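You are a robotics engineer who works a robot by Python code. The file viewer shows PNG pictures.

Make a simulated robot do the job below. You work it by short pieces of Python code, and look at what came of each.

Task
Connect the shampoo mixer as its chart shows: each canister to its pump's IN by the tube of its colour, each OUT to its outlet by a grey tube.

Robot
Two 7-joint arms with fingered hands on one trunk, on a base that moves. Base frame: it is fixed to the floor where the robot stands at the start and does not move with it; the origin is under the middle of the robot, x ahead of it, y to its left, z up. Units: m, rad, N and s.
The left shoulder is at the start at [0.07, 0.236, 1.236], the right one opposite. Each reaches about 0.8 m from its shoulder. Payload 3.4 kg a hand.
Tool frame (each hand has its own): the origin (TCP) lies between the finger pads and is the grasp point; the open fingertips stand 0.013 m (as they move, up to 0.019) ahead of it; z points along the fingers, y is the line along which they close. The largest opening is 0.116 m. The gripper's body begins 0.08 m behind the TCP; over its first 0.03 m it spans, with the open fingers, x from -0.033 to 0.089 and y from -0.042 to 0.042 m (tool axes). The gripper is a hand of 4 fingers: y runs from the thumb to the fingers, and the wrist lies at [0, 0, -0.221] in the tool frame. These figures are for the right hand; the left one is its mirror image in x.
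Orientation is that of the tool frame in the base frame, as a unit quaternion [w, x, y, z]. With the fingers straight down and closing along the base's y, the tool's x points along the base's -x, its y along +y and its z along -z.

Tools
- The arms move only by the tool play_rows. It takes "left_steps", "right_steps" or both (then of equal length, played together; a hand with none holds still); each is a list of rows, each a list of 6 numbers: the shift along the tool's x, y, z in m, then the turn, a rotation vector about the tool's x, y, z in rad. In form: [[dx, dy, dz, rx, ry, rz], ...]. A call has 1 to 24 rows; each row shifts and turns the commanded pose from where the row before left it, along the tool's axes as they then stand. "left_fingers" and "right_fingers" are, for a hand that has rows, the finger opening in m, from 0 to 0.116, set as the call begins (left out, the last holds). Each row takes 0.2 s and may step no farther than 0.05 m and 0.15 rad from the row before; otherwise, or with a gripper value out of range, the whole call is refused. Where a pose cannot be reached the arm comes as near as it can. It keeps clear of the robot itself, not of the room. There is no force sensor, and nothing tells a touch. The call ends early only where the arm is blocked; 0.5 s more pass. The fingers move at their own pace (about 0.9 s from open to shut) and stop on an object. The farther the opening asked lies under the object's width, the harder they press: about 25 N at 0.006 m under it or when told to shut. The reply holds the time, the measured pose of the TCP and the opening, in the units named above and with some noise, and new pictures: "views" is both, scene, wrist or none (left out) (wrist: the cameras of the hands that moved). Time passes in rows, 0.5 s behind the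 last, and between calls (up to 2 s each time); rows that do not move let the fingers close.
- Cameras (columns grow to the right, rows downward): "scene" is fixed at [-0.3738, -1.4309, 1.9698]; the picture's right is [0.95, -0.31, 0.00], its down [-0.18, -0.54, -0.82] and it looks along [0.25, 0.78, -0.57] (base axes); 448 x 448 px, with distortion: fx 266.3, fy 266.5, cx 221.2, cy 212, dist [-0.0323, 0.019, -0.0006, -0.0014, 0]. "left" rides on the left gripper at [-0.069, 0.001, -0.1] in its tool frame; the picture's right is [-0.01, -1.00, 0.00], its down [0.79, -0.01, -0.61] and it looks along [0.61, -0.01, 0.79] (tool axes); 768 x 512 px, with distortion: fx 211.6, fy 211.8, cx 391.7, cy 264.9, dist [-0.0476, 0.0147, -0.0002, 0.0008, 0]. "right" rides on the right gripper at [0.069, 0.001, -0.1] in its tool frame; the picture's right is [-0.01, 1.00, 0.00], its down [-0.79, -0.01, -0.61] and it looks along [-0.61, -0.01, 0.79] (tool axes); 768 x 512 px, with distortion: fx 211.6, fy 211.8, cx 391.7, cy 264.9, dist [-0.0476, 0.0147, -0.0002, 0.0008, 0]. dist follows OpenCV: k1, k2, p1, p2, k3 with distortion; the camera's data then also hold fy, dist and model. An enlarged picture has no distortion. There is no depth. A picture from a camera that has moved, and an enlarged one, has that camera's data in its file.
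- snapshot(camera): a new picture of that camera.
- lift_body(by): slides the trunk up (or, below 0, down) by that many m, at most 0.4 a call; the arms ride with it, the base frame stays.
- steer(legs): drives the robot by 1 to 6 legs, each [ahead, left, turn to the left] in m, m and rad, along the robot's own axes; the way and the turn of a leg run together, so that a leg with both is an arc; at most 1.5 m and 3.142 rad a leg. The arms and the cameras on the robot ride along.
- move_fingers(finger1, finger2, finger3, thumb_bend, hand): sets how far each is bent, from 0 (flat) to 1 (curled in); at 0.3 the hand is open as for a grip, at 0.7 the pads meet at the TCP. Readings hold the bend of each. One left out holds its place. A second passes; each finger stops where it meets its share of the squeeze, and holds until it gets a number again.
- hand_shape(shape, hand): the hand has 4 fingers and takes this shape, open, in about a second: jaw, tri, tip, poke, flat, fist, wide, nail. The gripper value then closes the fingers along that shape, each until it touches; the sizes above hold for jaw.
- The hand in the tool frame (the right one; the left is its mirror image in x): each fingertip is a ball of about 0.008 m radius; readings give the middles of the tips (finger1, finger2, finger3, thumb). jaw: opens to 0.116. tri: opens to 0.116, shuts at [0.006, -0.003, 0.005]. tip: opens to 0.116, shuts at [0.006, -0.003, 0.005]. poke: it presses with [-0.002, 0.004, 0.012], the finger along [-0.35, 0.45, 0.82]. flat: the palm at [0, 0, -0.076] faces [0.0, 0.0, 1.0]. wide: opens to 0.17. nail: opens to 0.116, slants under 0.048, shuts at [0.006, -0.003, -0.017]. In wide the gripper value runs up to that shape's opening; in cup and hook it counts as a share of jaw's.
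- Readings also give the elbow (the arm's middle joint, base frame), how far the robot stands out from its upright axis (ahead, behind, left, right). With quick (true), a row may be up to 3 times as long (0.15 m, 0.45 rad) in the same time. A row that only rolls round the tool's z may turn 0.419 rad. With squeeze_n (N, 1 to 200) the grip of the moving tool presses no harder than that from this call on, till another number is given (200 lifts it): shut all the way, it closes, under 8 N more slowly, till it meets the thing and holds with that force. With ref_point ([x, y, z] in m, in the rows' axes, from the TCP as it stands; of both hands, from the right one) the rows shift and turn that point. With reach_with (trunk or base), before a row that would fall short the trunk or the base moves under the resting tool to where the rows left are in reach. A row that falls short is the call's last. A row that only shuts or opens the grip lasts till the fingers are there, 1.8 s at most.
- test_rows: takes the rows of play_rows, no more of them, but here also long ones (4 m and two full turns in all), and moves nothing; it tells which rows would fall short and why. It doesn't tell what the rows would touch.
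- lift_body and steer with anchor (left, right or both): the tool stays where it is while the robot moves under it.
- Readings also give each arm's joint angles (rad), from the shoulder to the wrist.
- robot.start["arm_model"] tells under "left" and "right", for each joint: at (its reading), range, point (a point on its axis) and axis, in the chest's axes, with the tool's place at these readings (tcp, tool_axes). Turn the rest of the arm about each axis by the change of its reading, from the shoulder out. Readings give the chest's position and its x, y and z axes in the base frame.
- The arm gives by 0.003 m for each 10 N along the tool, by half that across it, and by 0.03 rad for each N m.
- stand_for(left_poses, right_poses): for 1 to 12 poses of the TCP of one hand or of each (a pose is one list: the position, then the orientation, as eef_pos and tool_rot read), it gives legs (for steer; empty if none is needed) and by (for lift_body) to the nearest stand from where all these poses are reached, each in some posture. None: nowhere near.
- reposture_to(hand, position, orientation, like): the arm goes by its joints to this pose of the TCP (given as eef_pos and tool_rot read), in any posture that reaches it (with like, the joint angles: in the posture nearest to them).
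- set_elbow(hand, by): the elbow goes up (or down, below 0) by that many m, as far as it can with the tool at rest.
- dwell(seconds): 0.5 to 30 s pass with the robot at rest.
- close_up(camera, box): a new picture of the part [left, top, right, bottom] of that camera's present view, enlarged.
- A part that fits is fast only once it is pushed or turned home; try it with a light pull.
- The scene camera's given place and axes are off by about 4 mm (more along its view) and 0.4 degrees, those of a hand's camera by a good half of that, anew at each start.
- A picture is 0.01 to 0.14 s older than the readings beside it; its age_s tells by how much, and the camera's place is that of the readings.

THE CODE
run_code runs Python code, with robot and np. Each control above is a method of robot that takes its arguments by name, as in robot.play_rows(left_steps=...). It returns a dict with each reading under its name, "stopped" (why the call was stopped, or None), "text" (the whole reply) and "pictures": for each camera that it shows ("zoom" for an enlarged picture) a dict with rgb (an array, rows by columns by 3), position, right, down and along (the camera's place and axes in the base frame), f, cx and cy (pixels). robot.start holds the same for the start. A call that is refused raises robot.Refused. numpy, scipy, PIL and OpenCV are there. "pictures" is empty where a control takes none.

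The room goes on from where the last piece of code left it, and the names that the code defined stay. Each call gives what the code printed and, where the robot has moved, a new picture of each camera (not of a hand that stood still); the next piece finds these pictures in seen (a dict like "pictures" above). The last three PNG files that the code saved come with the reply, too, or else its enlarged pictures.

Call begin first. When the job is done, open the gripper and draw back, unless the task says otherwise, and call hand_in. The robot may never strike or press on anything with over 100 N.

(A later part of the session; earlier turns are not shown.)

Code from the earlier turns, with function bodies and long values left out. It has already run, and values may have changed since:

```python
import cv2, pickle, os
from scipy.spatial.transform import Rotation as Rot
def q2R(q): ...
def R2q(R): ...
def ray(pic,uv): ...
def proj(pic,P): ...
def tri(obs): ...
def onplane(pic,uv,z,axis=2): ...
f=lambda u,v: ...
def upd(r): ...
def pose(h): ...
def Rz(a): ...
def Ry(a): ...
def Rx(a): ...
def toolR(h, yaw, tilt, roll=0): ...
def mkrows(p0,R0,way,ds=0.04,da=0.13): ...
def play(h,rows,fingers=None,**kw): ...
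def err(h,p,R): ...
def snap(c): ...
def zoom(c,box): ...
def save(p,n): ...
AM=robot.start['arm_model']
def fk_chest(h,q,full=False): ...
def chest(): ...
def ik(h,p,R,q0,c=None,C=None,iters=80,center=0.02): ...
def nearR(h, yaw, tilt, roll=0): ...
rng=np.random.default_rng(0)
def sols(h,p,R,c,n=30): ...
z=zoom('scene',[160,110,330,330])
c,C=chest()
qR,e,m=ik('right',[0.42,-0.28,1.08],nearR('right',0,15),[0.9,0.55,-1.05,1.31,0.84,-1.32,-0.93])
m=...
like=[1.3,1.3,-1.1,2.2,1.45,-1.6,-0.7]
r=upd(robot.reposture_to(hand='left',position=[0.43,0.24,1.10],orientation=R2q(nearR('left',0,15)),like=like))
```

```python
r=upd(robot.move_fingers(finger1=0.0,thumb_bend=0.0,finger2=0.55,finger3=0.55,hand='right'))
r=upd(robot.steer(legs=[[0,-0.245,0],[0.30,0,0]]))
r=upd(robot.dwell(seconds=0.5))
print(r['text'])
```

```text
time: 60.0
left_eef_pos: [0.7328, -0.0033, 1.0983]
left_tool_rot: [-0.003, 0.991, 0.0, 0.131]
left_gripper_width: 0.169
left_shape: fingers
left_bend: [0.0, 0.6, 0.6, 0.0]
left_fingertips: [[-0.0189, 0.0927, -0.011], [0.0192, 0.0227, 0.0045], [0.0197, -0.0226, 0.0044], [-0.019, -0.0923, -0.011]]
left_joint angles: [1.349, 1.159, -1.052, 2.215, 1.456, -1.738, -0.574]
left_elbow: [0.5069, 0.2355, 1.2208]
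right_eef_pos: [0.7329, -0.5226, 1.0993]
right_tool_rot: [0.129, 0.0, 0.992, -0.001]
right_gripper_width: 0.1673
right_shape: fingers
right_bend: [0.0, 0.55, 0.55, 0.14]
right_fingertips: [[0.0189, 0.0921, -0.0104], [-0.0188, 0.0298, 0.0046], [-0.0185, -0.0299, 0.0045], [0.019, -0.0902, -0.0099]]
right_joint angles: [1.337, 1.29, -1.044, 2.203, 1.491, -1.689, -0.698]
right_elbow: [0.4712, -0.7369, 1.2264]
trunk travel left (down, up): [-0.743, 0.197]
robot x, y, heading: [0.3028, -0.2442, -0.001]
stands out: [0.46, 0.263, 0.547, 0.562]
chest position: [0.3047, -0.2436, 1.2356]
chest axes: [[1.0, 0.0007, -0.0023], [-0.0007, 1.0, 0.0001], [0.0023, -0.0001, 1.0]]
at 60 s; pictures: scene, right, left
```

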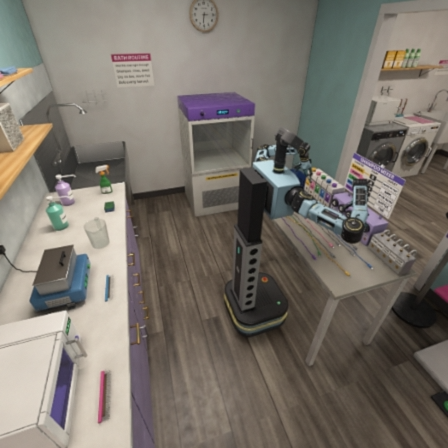

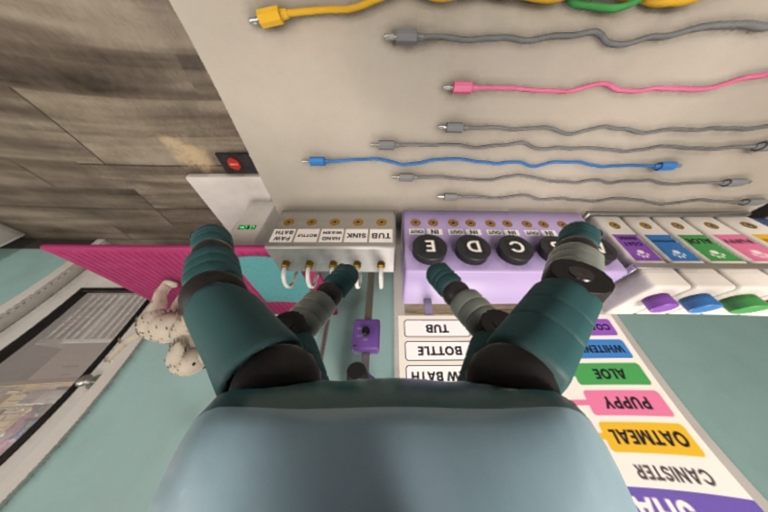

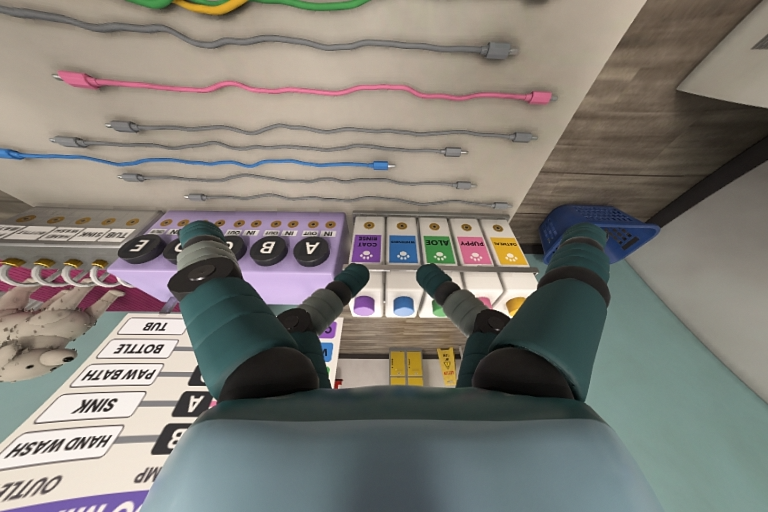

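```python
def go(h,*way,ds=0.04,da=0.13,test=True,**kw):
    p0,R0=pose(h); rows=mkrows(p0,R0,way,ds,da)
    if test:
        t=robot.test_rows(**{h+'_steps':rows[:24]})['text']
        if 'every row is in reach' not in t:
            raise RuntimeError(t)
    r=play(h,rows,**kw)
    e=err(h,way[-1][0],way[-1][1])
    if np.linalg.norm(e[0])>0.003 or np.linalg.norm(e[1])>1.0: print('go err',e)
    return r
def flip(p):
    # the same picture turned by 180 deg, with matching camera data
    H,W=p['rgb'].shape[:2];q=dict(p);q['rgb']=np.ascontiguousarray(p['rgb'][::-1,::-1])
    q['right']=-p['right'];q['down']=-p['down'];q['cx']=W-1-p['cx'];q['cy']=H-1-p['cy']
    if 'dist' in p:
        d=np.array(p['dist'],float);d[2:4]*=-1;q['dist']=d
    return q
CAM0={'left':np.array([-0.069,0.001,-0.1]),'right':np.array([0.069,0.001,-0.1])}
def look(h,P,w=160,base=None):
    b=base or snap(h); u=proj(b,P); hh=w*2/3
    x=np.clip(u[0]-w/2,0,768-w);y=np.clip(u[1]-hh/2,0,512-hh)
    return zoom(h,[x,y,x+w,y+hh])
go('right',([0.76,-0.56,0.93],nearR('right',0,15)))
go('left',([0.76,-0.06,0.93],nearR('left',0,15)))
a=look('right',[0.92,-0.55,0.86],270);save(flip(a),'a.png')
b=look('left',[0.92,-0.08,0.86],270);save(flip(b),'b.png')
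print({k:v for k,v in a.items() if k!='rgb'})
```

```text
go err (array([-0.0009, -0.0012,  0.0033]), array([-0.356 ,  0.0532,  0.0688]))
{'position': array([ 0.6677, -0.5594,  1.0093]), 'right': array([0.0095, 1.    , 0.0017]), 'down': array([ 0.6118, -0.0073,  0.7909]), 'along': array([ 0.7909, -0.0065, -0.6118]), 'f': 585.4, 'cx': 360.5, 'cy': 180.9, 'age_s': 0.094}
at 63 s; pictures: scene, right, left, a.png, b.png
```

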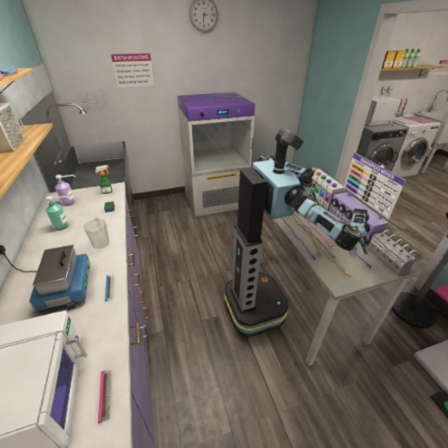

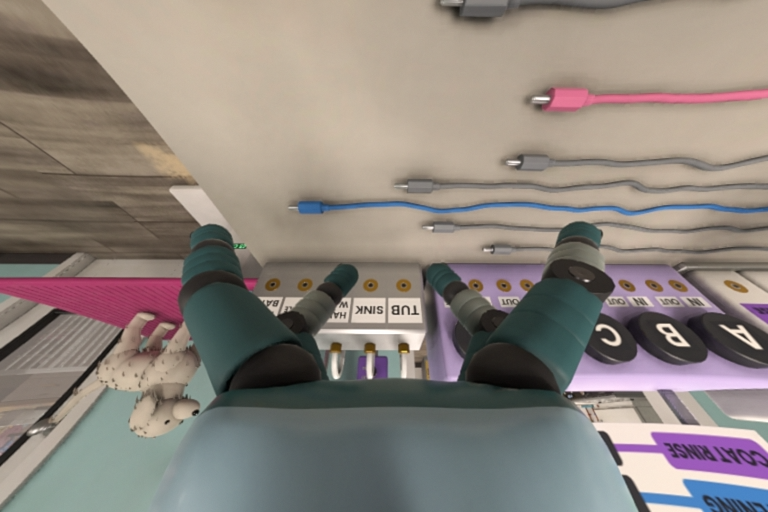

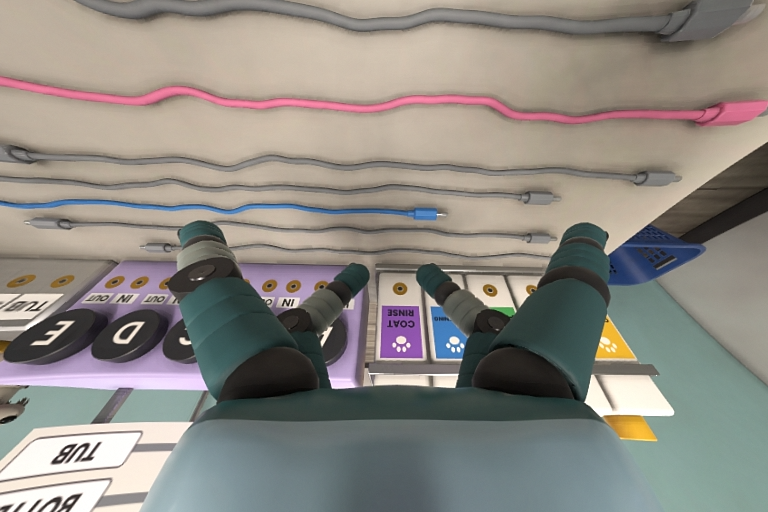

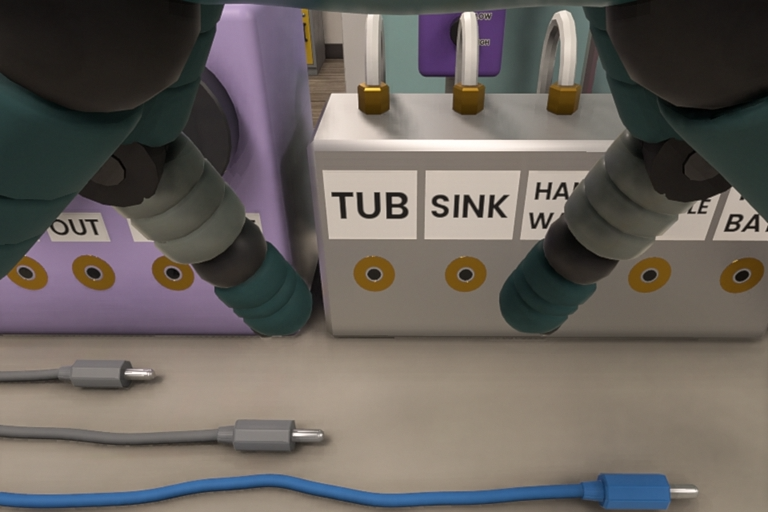

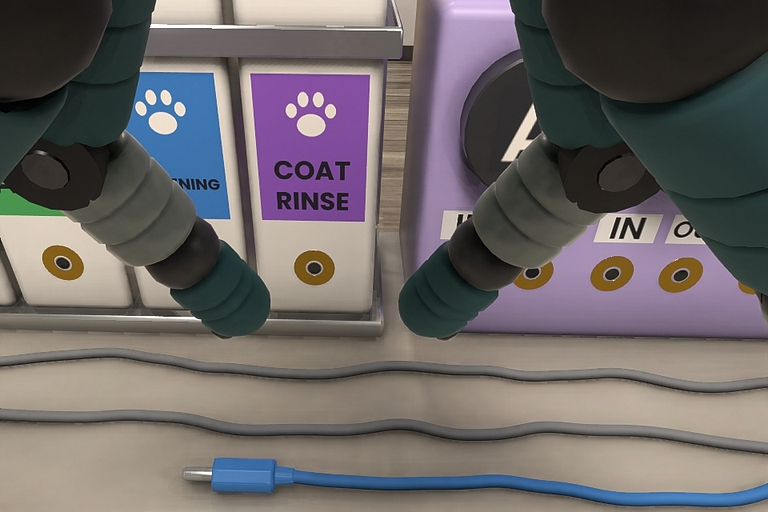

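```python
def rings(pic,dbg=False):
    im=cv2.GaussianBlur(pic['rgb'],(0,0),1.0).astype(np.float32)
    R_,G_,B_=im[...,0],im[...,1],im[...,2]
    s=(R_-B_)/(R_+B_+10)
    m=((s>0.38)&(G_/(R_+1)>0.55)&(G_/(R_+1)<0.85)&(R_>60)).astype(np.uint8)
    cs,hi=cv2.findContours(m,cv2.RETR_CCOMP,cv2.CHAIN_APPROX_NONE)
    out=[]
    for i,c_ in enumerate(cs):
        if hi[0][i][3]!=-1 or hi[0][i][2]==-1 or len(c_)<30: continue
        pts=c_[:,0,:].astype(float)
        if pts.min()<2 or pts[:,0].max()>765 or pts[:,1].max()>509: continue
        Q=onplane(pic,pts,0.92,0)[:,1:]
        A=np.c_[2*Q,np.ones(len(Q))];s_=np.linalg.lstsq(A,(Q**2).sum(1),rcond=None)[0]
        rad=np.sqrt(s_[2]+s_[0]**2+s_[1]**2);res=np.std(np.linalg.norm(Q-s_[:2],axis=1))
        if not(0.007<rad<0.013) or res>0.00045 or abs(s_[1]-0.845)>0.03: continue
        P=np.array([0.92,s_[0],s_[1]])
        out.append(dict(P=P,uv=proj(pic,P),rad=rad,res=res))
    return out
OBS=[];VIEWS=[]
def meta(p): return {k:v for k,v in p.items() if k!='rgb'}
def collect(h):
    r=upd(robot.dwell(seconds=0.5))
    b=snap(h); vid=len(VIEWS); VIEWS.append(dict(h=h,pic=b,pose=pose(h)))
    ys=np.arange(-0.80,0.28,0.01); U=proj(b,np.c_[np.full(len(ys),0.92),ys,np.full(len(ys),0.845)])
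    front=(np.c_[np.full(len(ys),0.92),ys,np.full(len(ys),0.845)]-b['position'])
    ok=(front@b['along']/np.linalg.norm(front,axis=1)>0.62)&(U[:,1]<380)&(U[:,1]>20)
    done=np.zeros(len(ys),bool);found=[]
    for i in np.where(ok)[0]:
        if done[i]: continue
        j=i
        while j+1<len(ys) and ok[j+1] and abs(U[j+1,0]-U[i,0])<150 and abs(U[j+1,1]-U[i,1])<90: j+=1
        done[i:j+1]=True
        z=look(h,[0.92,(ys[i]+ys[j])/2,0.845],192,b)
        for g in rings(z):
            if any(abs(g['P'][1]-f)<0.012 for f in found): continue
            found.append(g['P'][1]); OBS.append(dict(h=h,v=vid,pic=meta(z),**g))
    print(h,vid,len(found),np.round(found,3))
for h in ['left','right']:
    upd(robot.move_fingers(finger1=0.0,thumb_bend=0.0,finger2=0.0,finger3=0.0,hand=h))
collect('right');collect('left')
for o in OBS: print(o['h'],o['P'],round(o['rad'],4),round(o['res'],5))
```

```text
right 0 8 [-0.591 -0.638 -0.685 -0.444 -0.478 -0.545 -0.188 -0.226]
left 1 8 [-0.197 -0.232 -0.426  0.017 -0.047 -0.123 -0.157  0.08 ]
right [ 0.92   -0.5914  0.8499] 0.0101 0.00012
right [ 0.92   -0.6382  0.8492] 0.0101 0.00012
right [ 0.92   -0.6852  0.8486] 0.0103 0.00013
right [ 0.92   -0.4437  0.8518] 0.0097 0.00014
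right [ 0.92   -0.4779  0.8513] 0.0098 0.00012
right [ 0.92   -0.545   0.8505] 0.0101 0.00012
right [ 0.92   -0.1875  0.855 ] 0.0092 0.00028
right [ 0.92   -0.2258  0.8545] 0.0093 0.00025
left [ 0.92   -0.1974  0.8529] 0.0098 0.00012
left [ 0.92   -0.2321  0.8526] 0.0098 0.00013
left [ 0.92   -0.4257  0.8509] 0.01 0.00018
left [0.92   0.0166 0.8548] 0.0097 0.00013
left [ 0.92   -0.0471  0.8543] 0.0098 0.00011
left [ 0.92   -0.1228  0.8536] 0.0097 0.00011
left [ 0.92   -0.1571  0.8533] 0.0098 0.00011
left [0.92   0.0798 0.8554] 0.0096 0.00013
at 67 s; pictures: scene, 092_zoom.png, 093_zoom.png, 094_zoom.png
```

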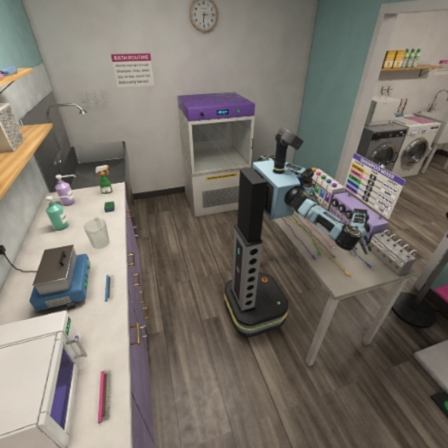

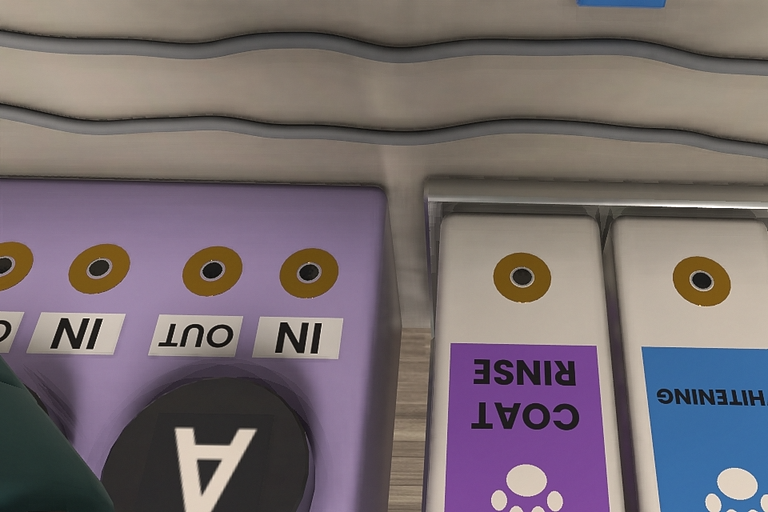

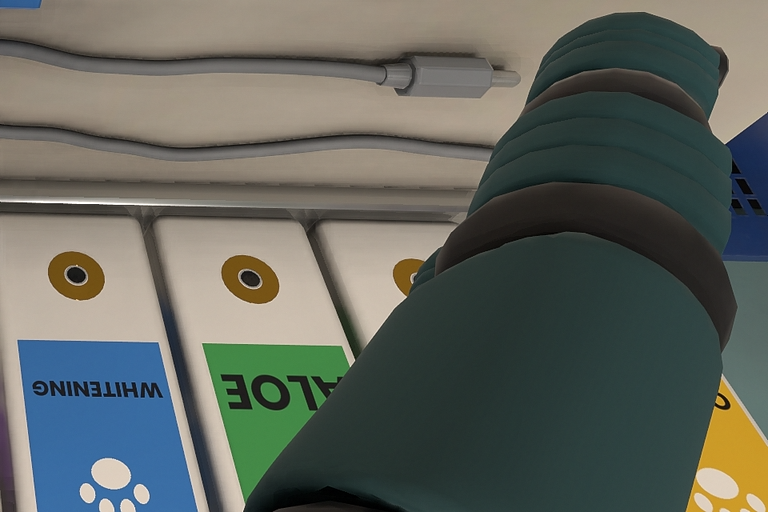

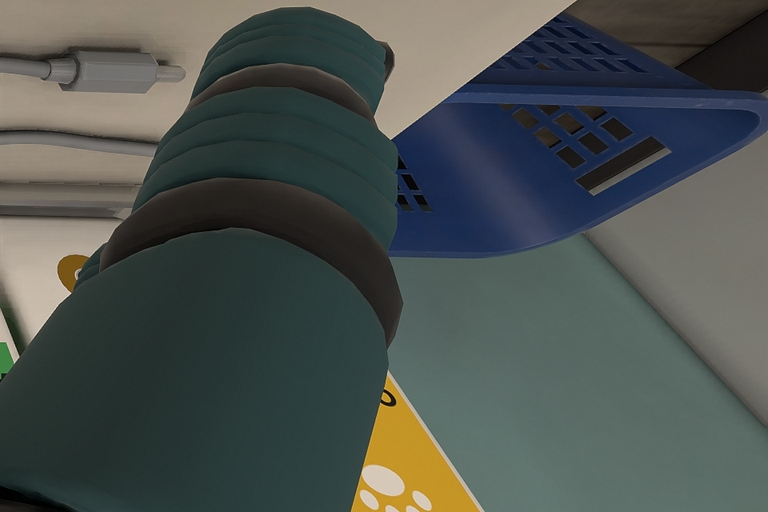

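```python
def tiny(): save(np.zeros((8,8,3),np.uint8),'t.png')
RV=[([0.82,-0.66,0.90],0,15,0),([0.78,-0.70,0.95],25,20,0),([0.78,-0.55,0.90],-30,10,0),([0.80,-0.42,0.98],0,25,12),([0.82,-0.42,0.88],0,5,0),([0.70,-0.40,0.92],15,20,-12),([0.79,-0.36,0.93],30,12,0),([0.72,-0.58,1.0],0,30,0)]
for p,yw,t,ro in RV:
    try:
        go('right',(p,nearR('right',yw,t,ro)));collect('right')
    except RuntimeError as e: print(e)
LV=[([0.82,0.10,0.90],0,15,0),([0.78,0.16,0.95],-25,20,0),([0.78,0.0,0.90],30,10,0),([0.80,-0.10,0.98],0,25,-12),([0.82,-0.20,0.88],0,5,0),([0.70,-0.15,0.92],-15,20,12),([0.79,-0.20,0.93],-30,12,0),([0.72,0.08,1.0],0,30,0)]
for p,yw,t,ro in LV:
    try:
        go('left',(p,nearR('left',yw,t,ro)));collect('left')
    except RuntimeError as e: print(e)
tiny()
```

```text
right 2 7 [-0.641 -0.688 -0.735 -0.549 -0.595 -0.34  -0.378]
right 3 9 [-0.597 -0.643 -0.69  -0.737 -0.379 -0.412 -0.451 -0.485 -0.551]
right 4 7 [-0.734 -0.686 -0.638 -0.591 -0.545 -0.477 -0.37 ]
right 5 18 [-0.732 -0.683 -0.588 -0.541 -0.474 -0.439 -0.399 -0.365 -0.326 -0.292 -0.254 -0.221 -0.182 -0.15  -0.078 -0.018  0.041  0.1  ]
right 6 8 [-0.679 -0.365 -0.399 -0.438 -0.472 -0.326 -0.153 -0.185]
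right 7 14 [-0.54  -0.587 -0.73  -0.248 -0.288 -0.322 -0.362 -0.397 -0.437 -0.472  0.057 -0.175 -0.215  0.118]
right 8 11 [-0.396 -0.436 -0.471 -0.538 -0.147 -0.179 -0.218 -0.251 -0.29  -0.323 -0.362]
right 9 14 [-0.547 -0.594 -0.641 -0.688 -0.735 -0.298 -0.332 -0.371 -0.405 -0.445 -0.48  -0.08  -0.153 -0.186]
left 10 6 [-0.036 -0.184  0.151  0.089  0.027  0.212]
left 11 7 [-0.141 -0.106 -0.03   0.034  0.098  0.16   0.223]
left 12 6 [-0.047 -0.156  0.2    0.139  0.078  0.015]
left 13 15 [-0.273 -0.308 -0.349 -0.384 -0.426 -0.461 -0.531 -0.05  -0.124 -0.158 -0.198 -0.233  0.076  0.013  0.198]
go err (array([-0.0023, -0.0016, -0.002 ]), array([-0.1045,  0.2997, -0.234 ]))
left 14 7 [-0.426 -0.132 -0.165 -0.204 -0.237 -0.277  0.061]
left 15 12 [-0.682 -0.634 -0.354 -0.313 -0.278 -0.237 -0.203 -0.162 -0.128 -0.052  0.013  0.202]
left 16 10 [-0.461 -0.426 -0.384 -0.35  -0.309 -0.274 -0.234 -0.2   -0.161 -0.127]
left 17 11 [-0.117 -0.152 -0.193 -0.304 -0.345 -0.381  0.153  0.089  0.025 -0.04   0.216]
at 102 s; pictures: scene, right, left, t.png
```

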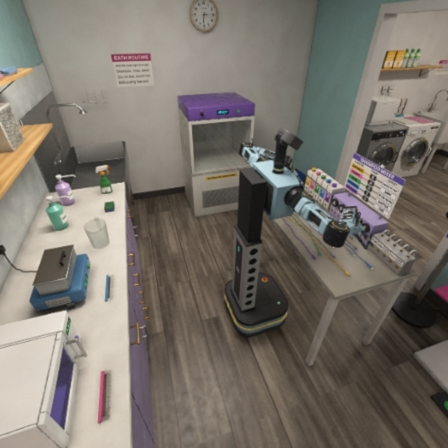

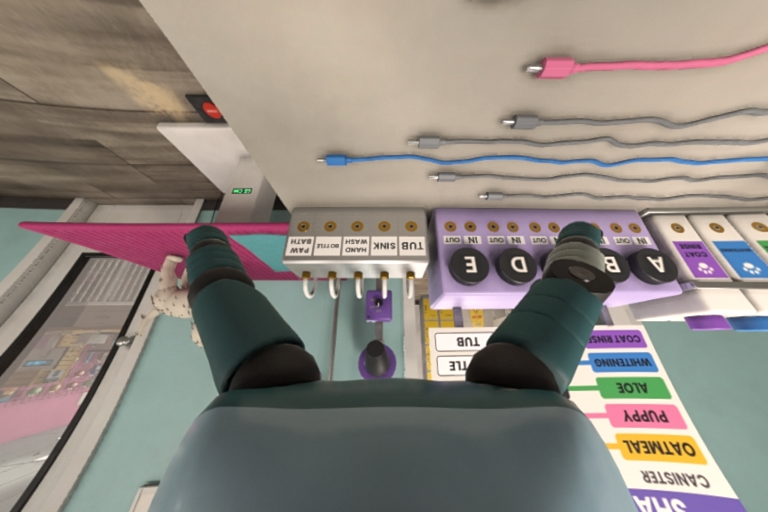

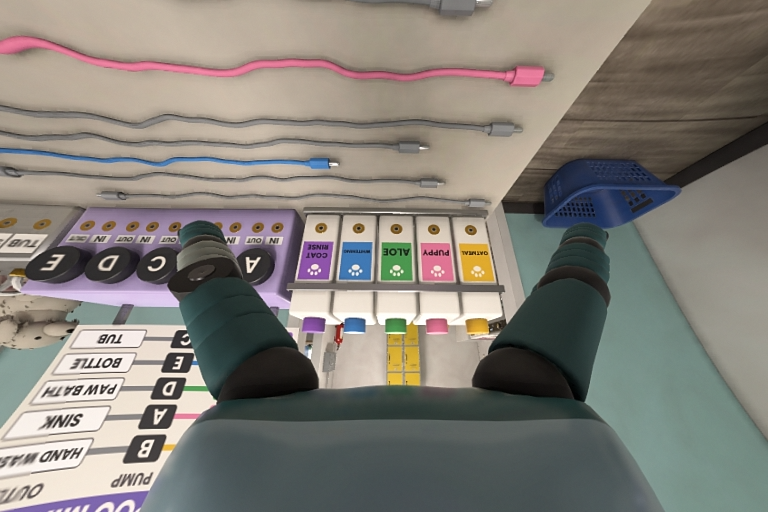

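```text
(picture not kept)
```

```python
from scipy.optimize import least_squares
NAMES=['oat','pup','aloe','whit','coat','Ai','Ao','Bi','Bo','Ci','Co','Di','Do','Ei','Eo','tub','sink','hand','bottle','paw']
def planeY(o,x0,k):
    v=ray(o['pic'],o['uv']);p=o['pic']['position'];n=np.array([1,-k,0])
    return p+v*(x0-k*(-0.25)-p@n)/(v@n)
best=None
for x0 in np.arange(0.93,0.96,0.002):
  for k in np.arange(-0.04,0.041,0.005):
    Z=np.array([planeY(o,x0,k) for o in OBS]); s=Z[:,2].std()
    if best is None or s<best[0]: best=(s,x0,k,Z)
print(best[:3]); Y=np.sort(best[3][:,1])[::-1]
cl=np.split(Y,np.where(-np.diff(Y)>0.01)[0]+1); print([(round(c_.mean(),3),len(c_)) for c_ in cl],len(cl))
```

```text
(np.float64(0.0009670314116200006), np.float64(0.932), np.float64(0.01999999999999997))
[(np.float64(0.225), 6), (np.float64(0.154), 6), (np.float64(0.088), 9), (np.float64(0.02), 8), (np.float64(-0.048), 9), (np.float64(-0.128), 11), (np.float64(-0.164), 14), (np.float64(-0.205), 11), (np.float64(-0.241), 8), (np.float64(-0.284), 8), (np.float64(-0.32), 10), (np.float64(-0.362), 12), (np.float64(-0.397), 9), (np.float64(-0.439), 11), (np.float64(-0.475), 10), (np.float64(-0.545), 9), (np.float64(-0.593), 7), (np.float64(-0.641), 6), (np.float64(-0.688), 8), (np.float64(-0.735), 6)] 20
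at 102 s; pictures: none, as the robot has not moved
```

```python
cen=np.array([c_.mean() for c_ in cl])
for o,z in zip(OBS,best[3]): o['s']=int(np.argmin(abs(cen-z[1])))
def camM(p):
    M=np.stack([p['right'],p['down'],p['along']],1);u,s,vt=np.linalg.svd(M);return u@vt
def corr(p,x):
    M=camM(p);q=dict(p);q['position']=p['position']+M@x[:3];M=M@Rot.from_rotvec(x[3:6]).as_matrix()
    q['right'],q['down'],q['along']=M.T;return q
def pin(p,P):
    d=P-p['position'];return np.array([p['f']*(d@p['right'])/(d@p['along'])+p['cx'],p['f']*(d@p['down'])/(d@p['along'])+p['cy']])
nv=len(VIEWS)
def resid(x):
    So=x[:60].reshape(20,3);cc={'left':x[60:66],'right':x[66:72]};vv=x[72:72+6*nv].reshape(nv,6)
    out=[]
    for o in OBS:
        p=corr(o['pic'],cc[o['h']]+vv[o['v']]);out+=list((pin(p,So[o['s']])-o['uv'])/0.6)
    out+=list(x[60:72]/np.array([.003]*3+[.006]*3+[.003]*3+[.006]*3))
    out+=list((vv/np.array([.0003]*3+[.001]*3)).ravel())
    return np.array(out)
x0=np.r_[np.array([[0.932+0.02*(y+0.25),y,0.846] for y in cen]).ravel(),np.zeros(12+6*nv)]
from scipy.sparse import lil_matrix
sol=least_squares(resid,x0,x_scale=0.001,loss='soft_l1',f_scale=2,max_nfev=12)
x=sol.x;rr=resid(x)[:2*len(OBS)]*0.6
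print('rms px',rr.std(),np.abs(rr).max())
SOCK={n:x[3*i:3*i+3].copy() for i,n in enumerate(NAMES)}
for n in NAMES: print(n,SOCK[n])
CC={'left':x[60:66].copy(),'right':x[66:72].copy()};print(CC)
print(np.round(x[72:].reshape(nv,6)*1000,2))
tiny()
```

```text
rms px 0.15117794616146038 0.6367855480668255
oat [0.9417 0.223  0.8455]
pup [0.9403 0.1553 0.8455]
aloe [0.939  0.0875 0.8455]
whit [0.9376 0.0198 0.8456]
coat [ 0.9362 -0.0479  0.8457]
Ai [ 0.9346 -0.1277  0.8458]
Ao [ 0.934  -0.1636  0.8458]
Bi [ 0.9332 -0.2054  0.8457]
Bo [ 0.9324 -0.2413  0.8458]
Ci [ 0.9316 -0.2832  0.8458]
Co [ 0.9308 -0.3192  0.8459]
Di [ 0.93   -0.3611  0.8459]
Do [ 0.9293 -0.397   0.8459]
Ei [ 0.9284 -0.4389  0.8461]
Eo [ 0.9277 -0.4748  0.846 ]
tub [ 0.9263 -0.5447  0.846 ]
sink [ 0.9254 -0.5926  0.846 ]
hand [ 0.9245 -0.6405  0.846 ]
bottle [ 0.9237 -0.6885  0.846 ]
paw [ 0.9227 -0.7365  0.846 ]
{'left': array([-0.0007,  0.0002,  0.001 ,  0.0003, -0.0014,  0.0016]), 'right': array([ 0.0003, -0.0005, -0.0023, -0.0003,  0.0003,  0.0006])}
[[-0.37 -0.14 -0.15  0.25 -0.74 -0.96]
 [-0.17  0.71  0.04 -0.84 -0.72  0.46]
 [-0.1   0.77 -0.14 -0.68  0.08  0.35]
 [ 0.28  0.4   0.61 -0.57 -0.06  0.2 ]
 [ 0.19 -0.11  0.27  0.32  0.02  0.25]
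 [ 0.12 -0.4   0.44  0.74  0.82 -1.29]
 [-0.01 -0.67 -0.19  0.52 -0.51  0.06]
 [-0.3  -0.25 -0.59  0.06 -0.19  1.3 ]
 [-0.26 -0.07  0.17  0.04 -0.62  0.51]
 [ 0.57  0.86 -0.62 -0.93  1.41 -0.1 ]
 [ 0.22  0.35 -0.99 -0.48 -0.48 -0.25]
 [-0.09  0.17 -0.22 -0.46 -0.42 -0.22]
 [ 0.32 -0.46 -0.07  0.64  0.51 -0.19]
 [ 0.09  0.29 -0.37 -0.35 -0.21 -0.7 ]
 [-0.19 -1.2   0.15  0.78  0.67  0.56]
 [ 0.67 -0.33  0.6   0.84  0.87  1.04]
 [-0.44  0.02  0.49  0.15 -0.35  0.16]
 [-0.26 -0.01  0.25 -0.09 -0.79  0.14]]
at 102 s; pictures: t.png
```

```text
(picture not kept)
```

```python
HEAD=-np.degrees(np.arctan(np.polyfit([SOCK[n][1] for n in NAMES],[SOCK[n][0] for n in NAMES],1)[0]));print(HEAD)
def csnap(h): return flip(corr(snap(h),CC[h]))
def rawbase(h):
    # camera data from one snapshot
    return corr(snap(h),CC[h])
def clook(h,P,w=128,base=None):
    return flip(corr(look(h,P,w,base or rawbase(h)),CC[h]))
def grid(p,step=50):
    im=p['rgb'].copy()
    for u in range(0,768,step):
        cv2.line(im,(u,0),(u,6),(255,255,0),1);cv2.putText(im,str(u),(u+1,16),0,0.35,(255,255,0),1)
    for v in range(0,512,step):
        cv2.line(im,(0,v),(6,v),(255,255,0),1);cv2.putText(im,str(v),(7,v+4),0,0.35,(255,255,0),1)
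    return im
pickle.dump(dict(SOCK=SOCK,CC=CC,HEAD=HEAD),open('cal.pkl','wb'))
go('right',([0.80,-0.56,0.88],nearR('right',50,5)));upd(robot.dwell(seconds=0.5))
m1=clook('right',[0.92,-0.455,0.89],200);save(grid(m1),'a.png')
m2=clook('right',[0.85,-0.47,0.805],128);save(grid(m2),'b.png')
go('right',([0.74,-0.50,0.92],nearR('right',0,-5)));upd(robot.dwell(seconds=0.5))
m3=clook('right',[0.85,-0.47,0.805],128);save(grid(m3),'c.png')
m4=clook('right',[0.92,-0.455,0.89],200)
```

```text
-1.1364253633818124
at 107 s; pictures: scene, right, a.png, b.png, c.png
```

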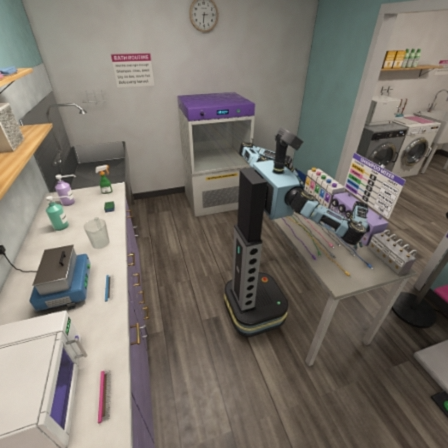

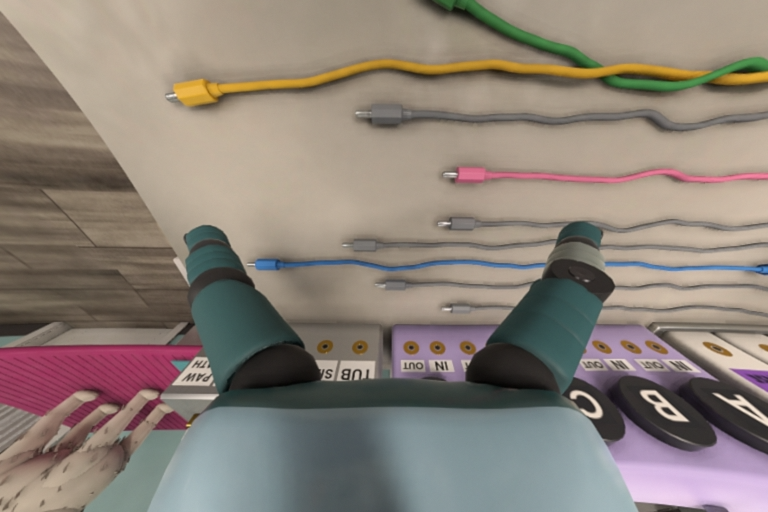

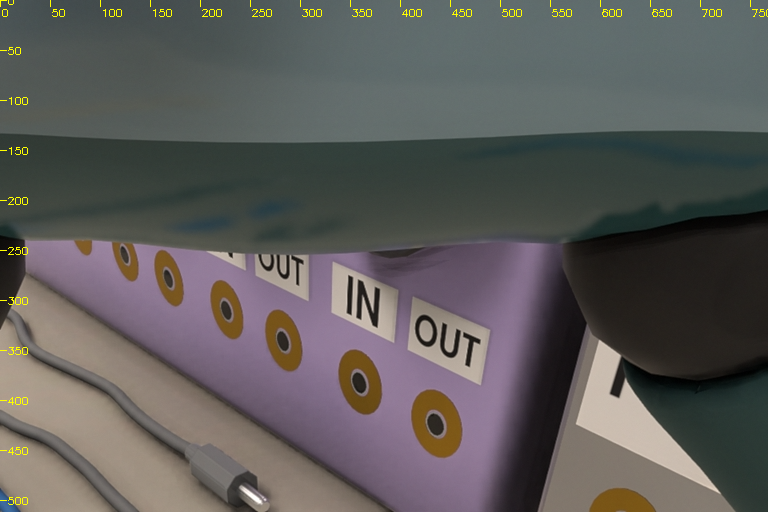

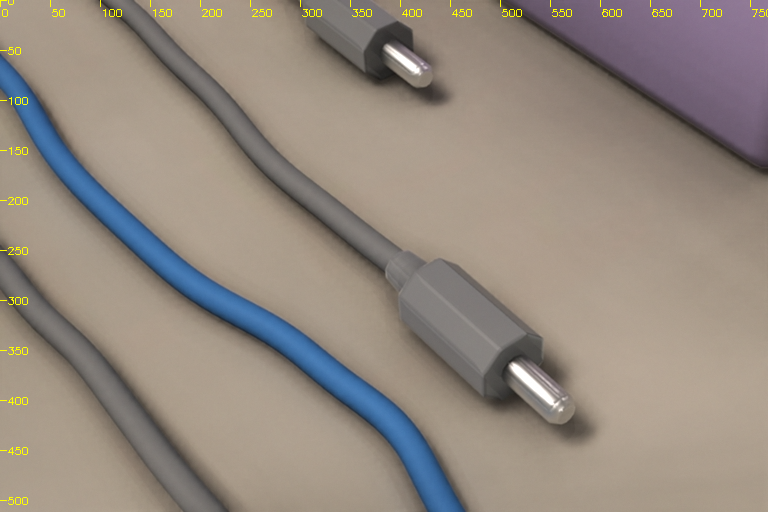

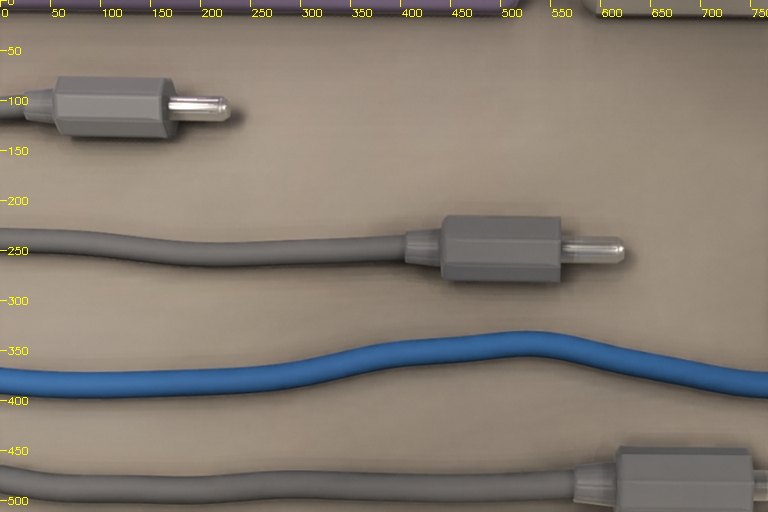

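```python
sh,e=tri([(m2,(513,365)),(m3,(561,249))]);print(sh,e)
tp,e=tri([(m2,(560,408)),(m3,(611,249))]);print(tp,e)
print(tri([(m2,(418,73)),(m3,(218,108))]))
zc=sh[2]
for uv in [(624,249),(561,249),(442,248),(405,247)]: print(onplane(m3,uv,zc))
d=(sh-m3['position'])@m3['along'];print('mm/px',d/m3['f']*1000,'body',66*d/m3['f'],'pin',26*d/m3['f'],'tube',25*d/m3['f'])
go('right',([0.80,-0.58,0.95],nearR('right',45,20)));upd(robot.dwell(seconds=0.5))
m5=clook('right',[0.92,-0.44,0.89],160);save(grid(m5),'a.png')
go('right',([0.74,-0.45,0.96],nearR('right',0,25)));upd(robot.dwell(seconds=0.5))
m6=clook('right',[0.92,-0.44,0.89],160);save(grid(m6),'b.png')
```

```text
[ 0.8495 -0.5096  0.8073] [array([ 1.5, -2.8]), array([0.5, 2.5])]
[ 0.8508 -0.5208  0.805 ] [array([ 2.3, -4.5]), array([0.8, 3.9])]
(array([ 0.8921, -0.429 ,  0.8072]), [array([ 1.5, -3. ]), array([0.5, 3.2])])
[ 0.8501 -0.5234  0.8073]
[ 0.8502 -0.5095  0.8073]
[ 0.8507 -0.4833  0.8073]
[ 0.851  -0.4751  0.8073]
mm/px 0.22000661430577453 body 0.01452043654418112 pin 0.005720171971950138 tube 0.005500165357644363
at 112 s; pictures: scene, right, a.png, b.png
```

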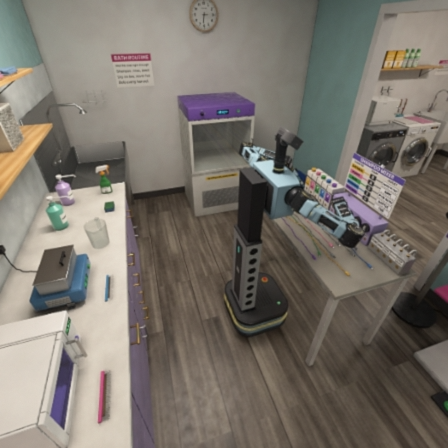

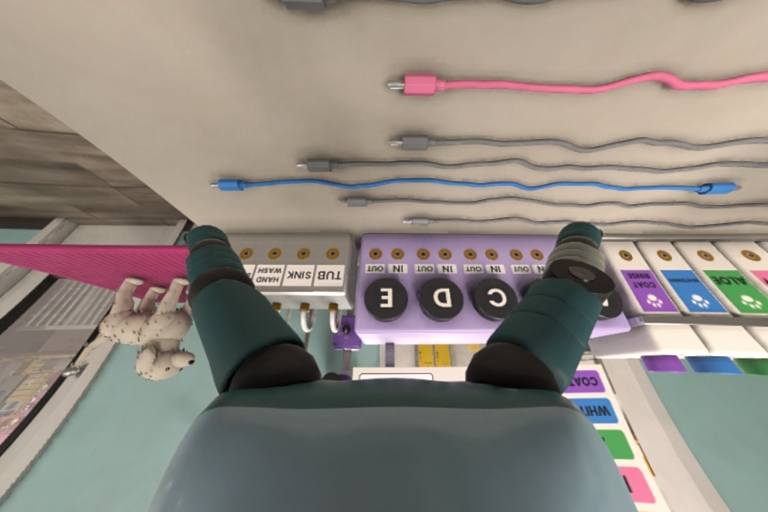

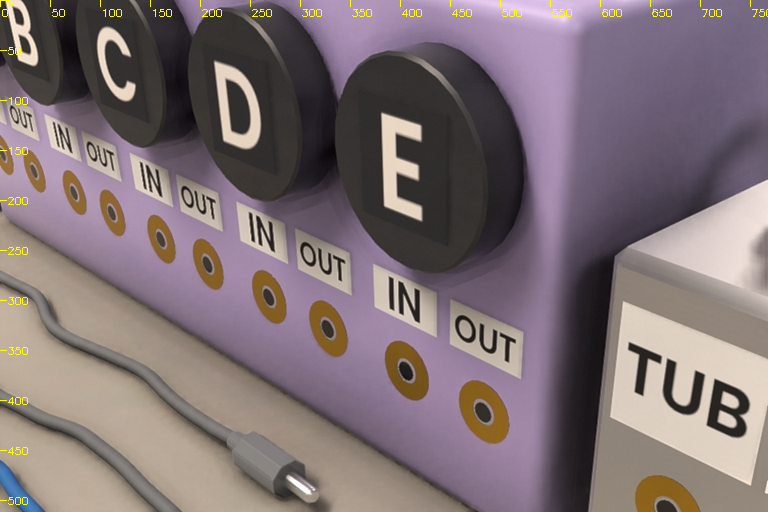

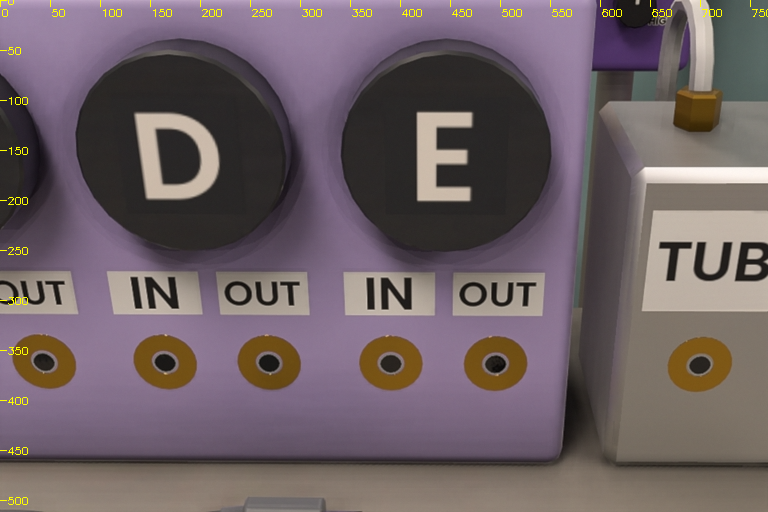

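```python
for a,b in [((381,113),(417,112)),((385,207),(417,200)),((422,221),(471,201)),((213,62),(134,113))]:
    print(tri([(m5,a),(m6,b)]))
print(onplane(m6,(443,251),0.912,0),onplane(m6,(447,53),0.912,0))
print('mixer foot',onplane(m6,(400,461),0.9285,0))
print('E out',proj(m6,SOCK['Eo']),proj(m5,SOCK['Eo']))
go('right',([0.66,-0.28,0.98],nearR('right',0,-15)));upd(robot.dwell(seconds=0.5))
m7=clook('right',[0.63,-0.27,0.805],330);save(grid(m7),'a.png')
```

```text
(array([ 0.9114, -0.45  ,  0.9392]), [array([ 0.1, -0.9]), array([0.1, 0.9])])
(array([ 0.912 , -0.4499,  0.912 ]), [array([ 0.2, -1.4]), array([0.2, 1.3])])
(array([ 0.9111, -0.4659,  0.9123]), [array([ 0. , -0.3]), array([0. , 0.3])])
(array([ 0.9129, -0.3692,  0.9386]), [array([ 0.1, -1.5]), array([0.3, 1.6])])
[ 0.912  -0.4578  0.8958] [ 0.912  -0.4583  0.956 ]
mixer foot [ 0.9285 -0.4435  0.8048]
E out [490.1657 364.0984] [480.178  409.3902]
at 115 s; pictures: scene, right, a.png
```

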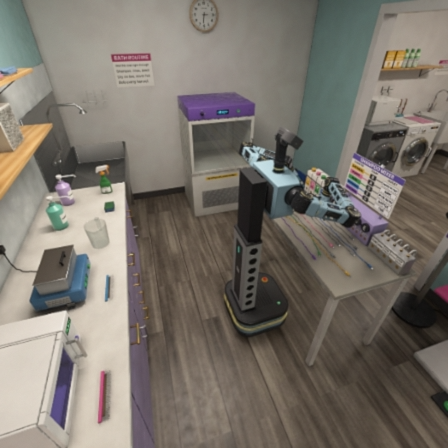

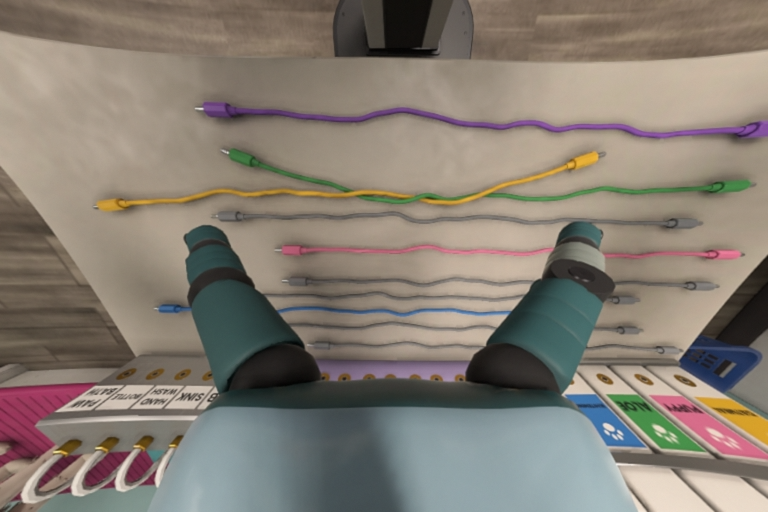

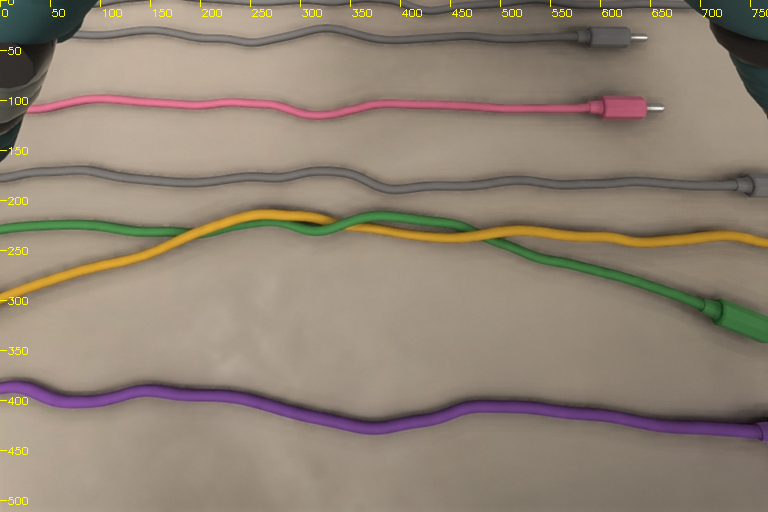

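```python
ZT=0.800; ZP=0.807
def handmask(h):
    m=np.ones((512,768),np.uint8)
    poly=np.array([[170,210],[250,210],[335,370],[450,370],[545,210],[630,210],[630,380],[768,511],[0,511],[170,380]],np.int32)
    cv2.fillPoly(m,[poly],0);return m[::-1,::-1]
def ortho(pics,x0=0.48,x1=0.98,y0=-0.80,y1=0.32,s=0.001,z=0.804,masks=True):
    xs=np.arange(x1,x0,-s);ys=np.arange(y1,y0,-s)
    X,Y=np.meshgrid(xs,ys,indexing='ij');P=np.c_[X.ravel(),Y.ravel(),np.full(X.size,z)]
    out=np.zeros(X.shape+(3,),np.uint8);bestw=np.full(X.shape,-1.0)
    for p in pics:
        d=P-p['position'];c_=np.stack([d@p['right'],d@p['down'],d@p['along']],1)
        n=c_[:,:2]/np.maximum(c_[:,2:],1e-3);r2=(n**2).sum(1)
        k=np.array(p.get('dist',np.zeros(5)));f_=1+k[0]*r2+k[1]*r2**2
        xd=n[:,0]*f_+2*k[2]*n[:,0]*n[:,1]+k[3]*(r2+2*n[:,0]**2);yd=n[:,1]*f_+k[2]*(r2+2*n[:,1]**2)+2*k[3]*n[:,0]*n[:,1]
        U=(p['f']*xd+p['cx']).reshape(X.shape).astype(np.float32);V=(p.get('fy',p['f'])*yd+p['cy']).reshape(X.shape).astype(np.float32)
        im=cv2.remap(p['rgb'],U,V,cv2.INTER_CUBIC)
        mk=handmask('') if ('dist' in p and masks) else np.ones(p['rgb'].shape[:2],np.uint8)
        ok=cv2.remap(np.ascontiguousarray(mk),U,V,cv2.INTER_NEAREST)>0
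        w=np.where(ok&(c_[:,2].reshape(X.shape)>0.02),1/np.linalg.norm(d,axis=1).reshape(X.shape),-2)
        sel=w>bestw;out[sel]=im[sel];bestw[sel]=w[sel]
    for x in np.arange(np.ceil(x0*20)/20,x1,0.05):
        v=int(round((x1-x)/s));cv2.line(out,(0,v),(8,v),(255,255,0),1);cv2.putText(out,'%.2f'%x,(9,v+4),0,0.38,(255,255,0),1)
        for y in np.arange(np.ceil(y0*20)/20,y1,0.05):
            u=int(round((y1-y)/s));cv2.circle(out,(u,v),1,(255,0,0),-1)
    for y in np.arange(np.ceil(y0*10)/10,y1,0.1):
        u=int(round((y1-y)/s));cv2.line(out,(u,out.shape[0]-8),(u,out.shape[0]),(255,255,0),1);cv2.putText(out,'%.1f'%y,(u-12,out.shape[0]-10),0,0.38,(255,255,0),1)
    return out
PARK={'left':(np.array([0.74,0.04,1.04]),nearR('left',0,5)),'right':(np.array([0.74,-0.50,1.04]),nearR('right',0,5))}
def openall(h): return upd(robot.move_fingers(finger1=0.0,thumb_bend=0.0,finger2=0.0,finger3=0.0,hand=h))
def overview(n='map.png'):
    ps=[csnap('left'),csnap('right')];o=ortho(ps);save(o,n);return ps
go('right',PARK['right']);go('left',PARK['left'])
ps=overview()
```

```text
at 119 s; pictures: scene, right, left, map.png
```

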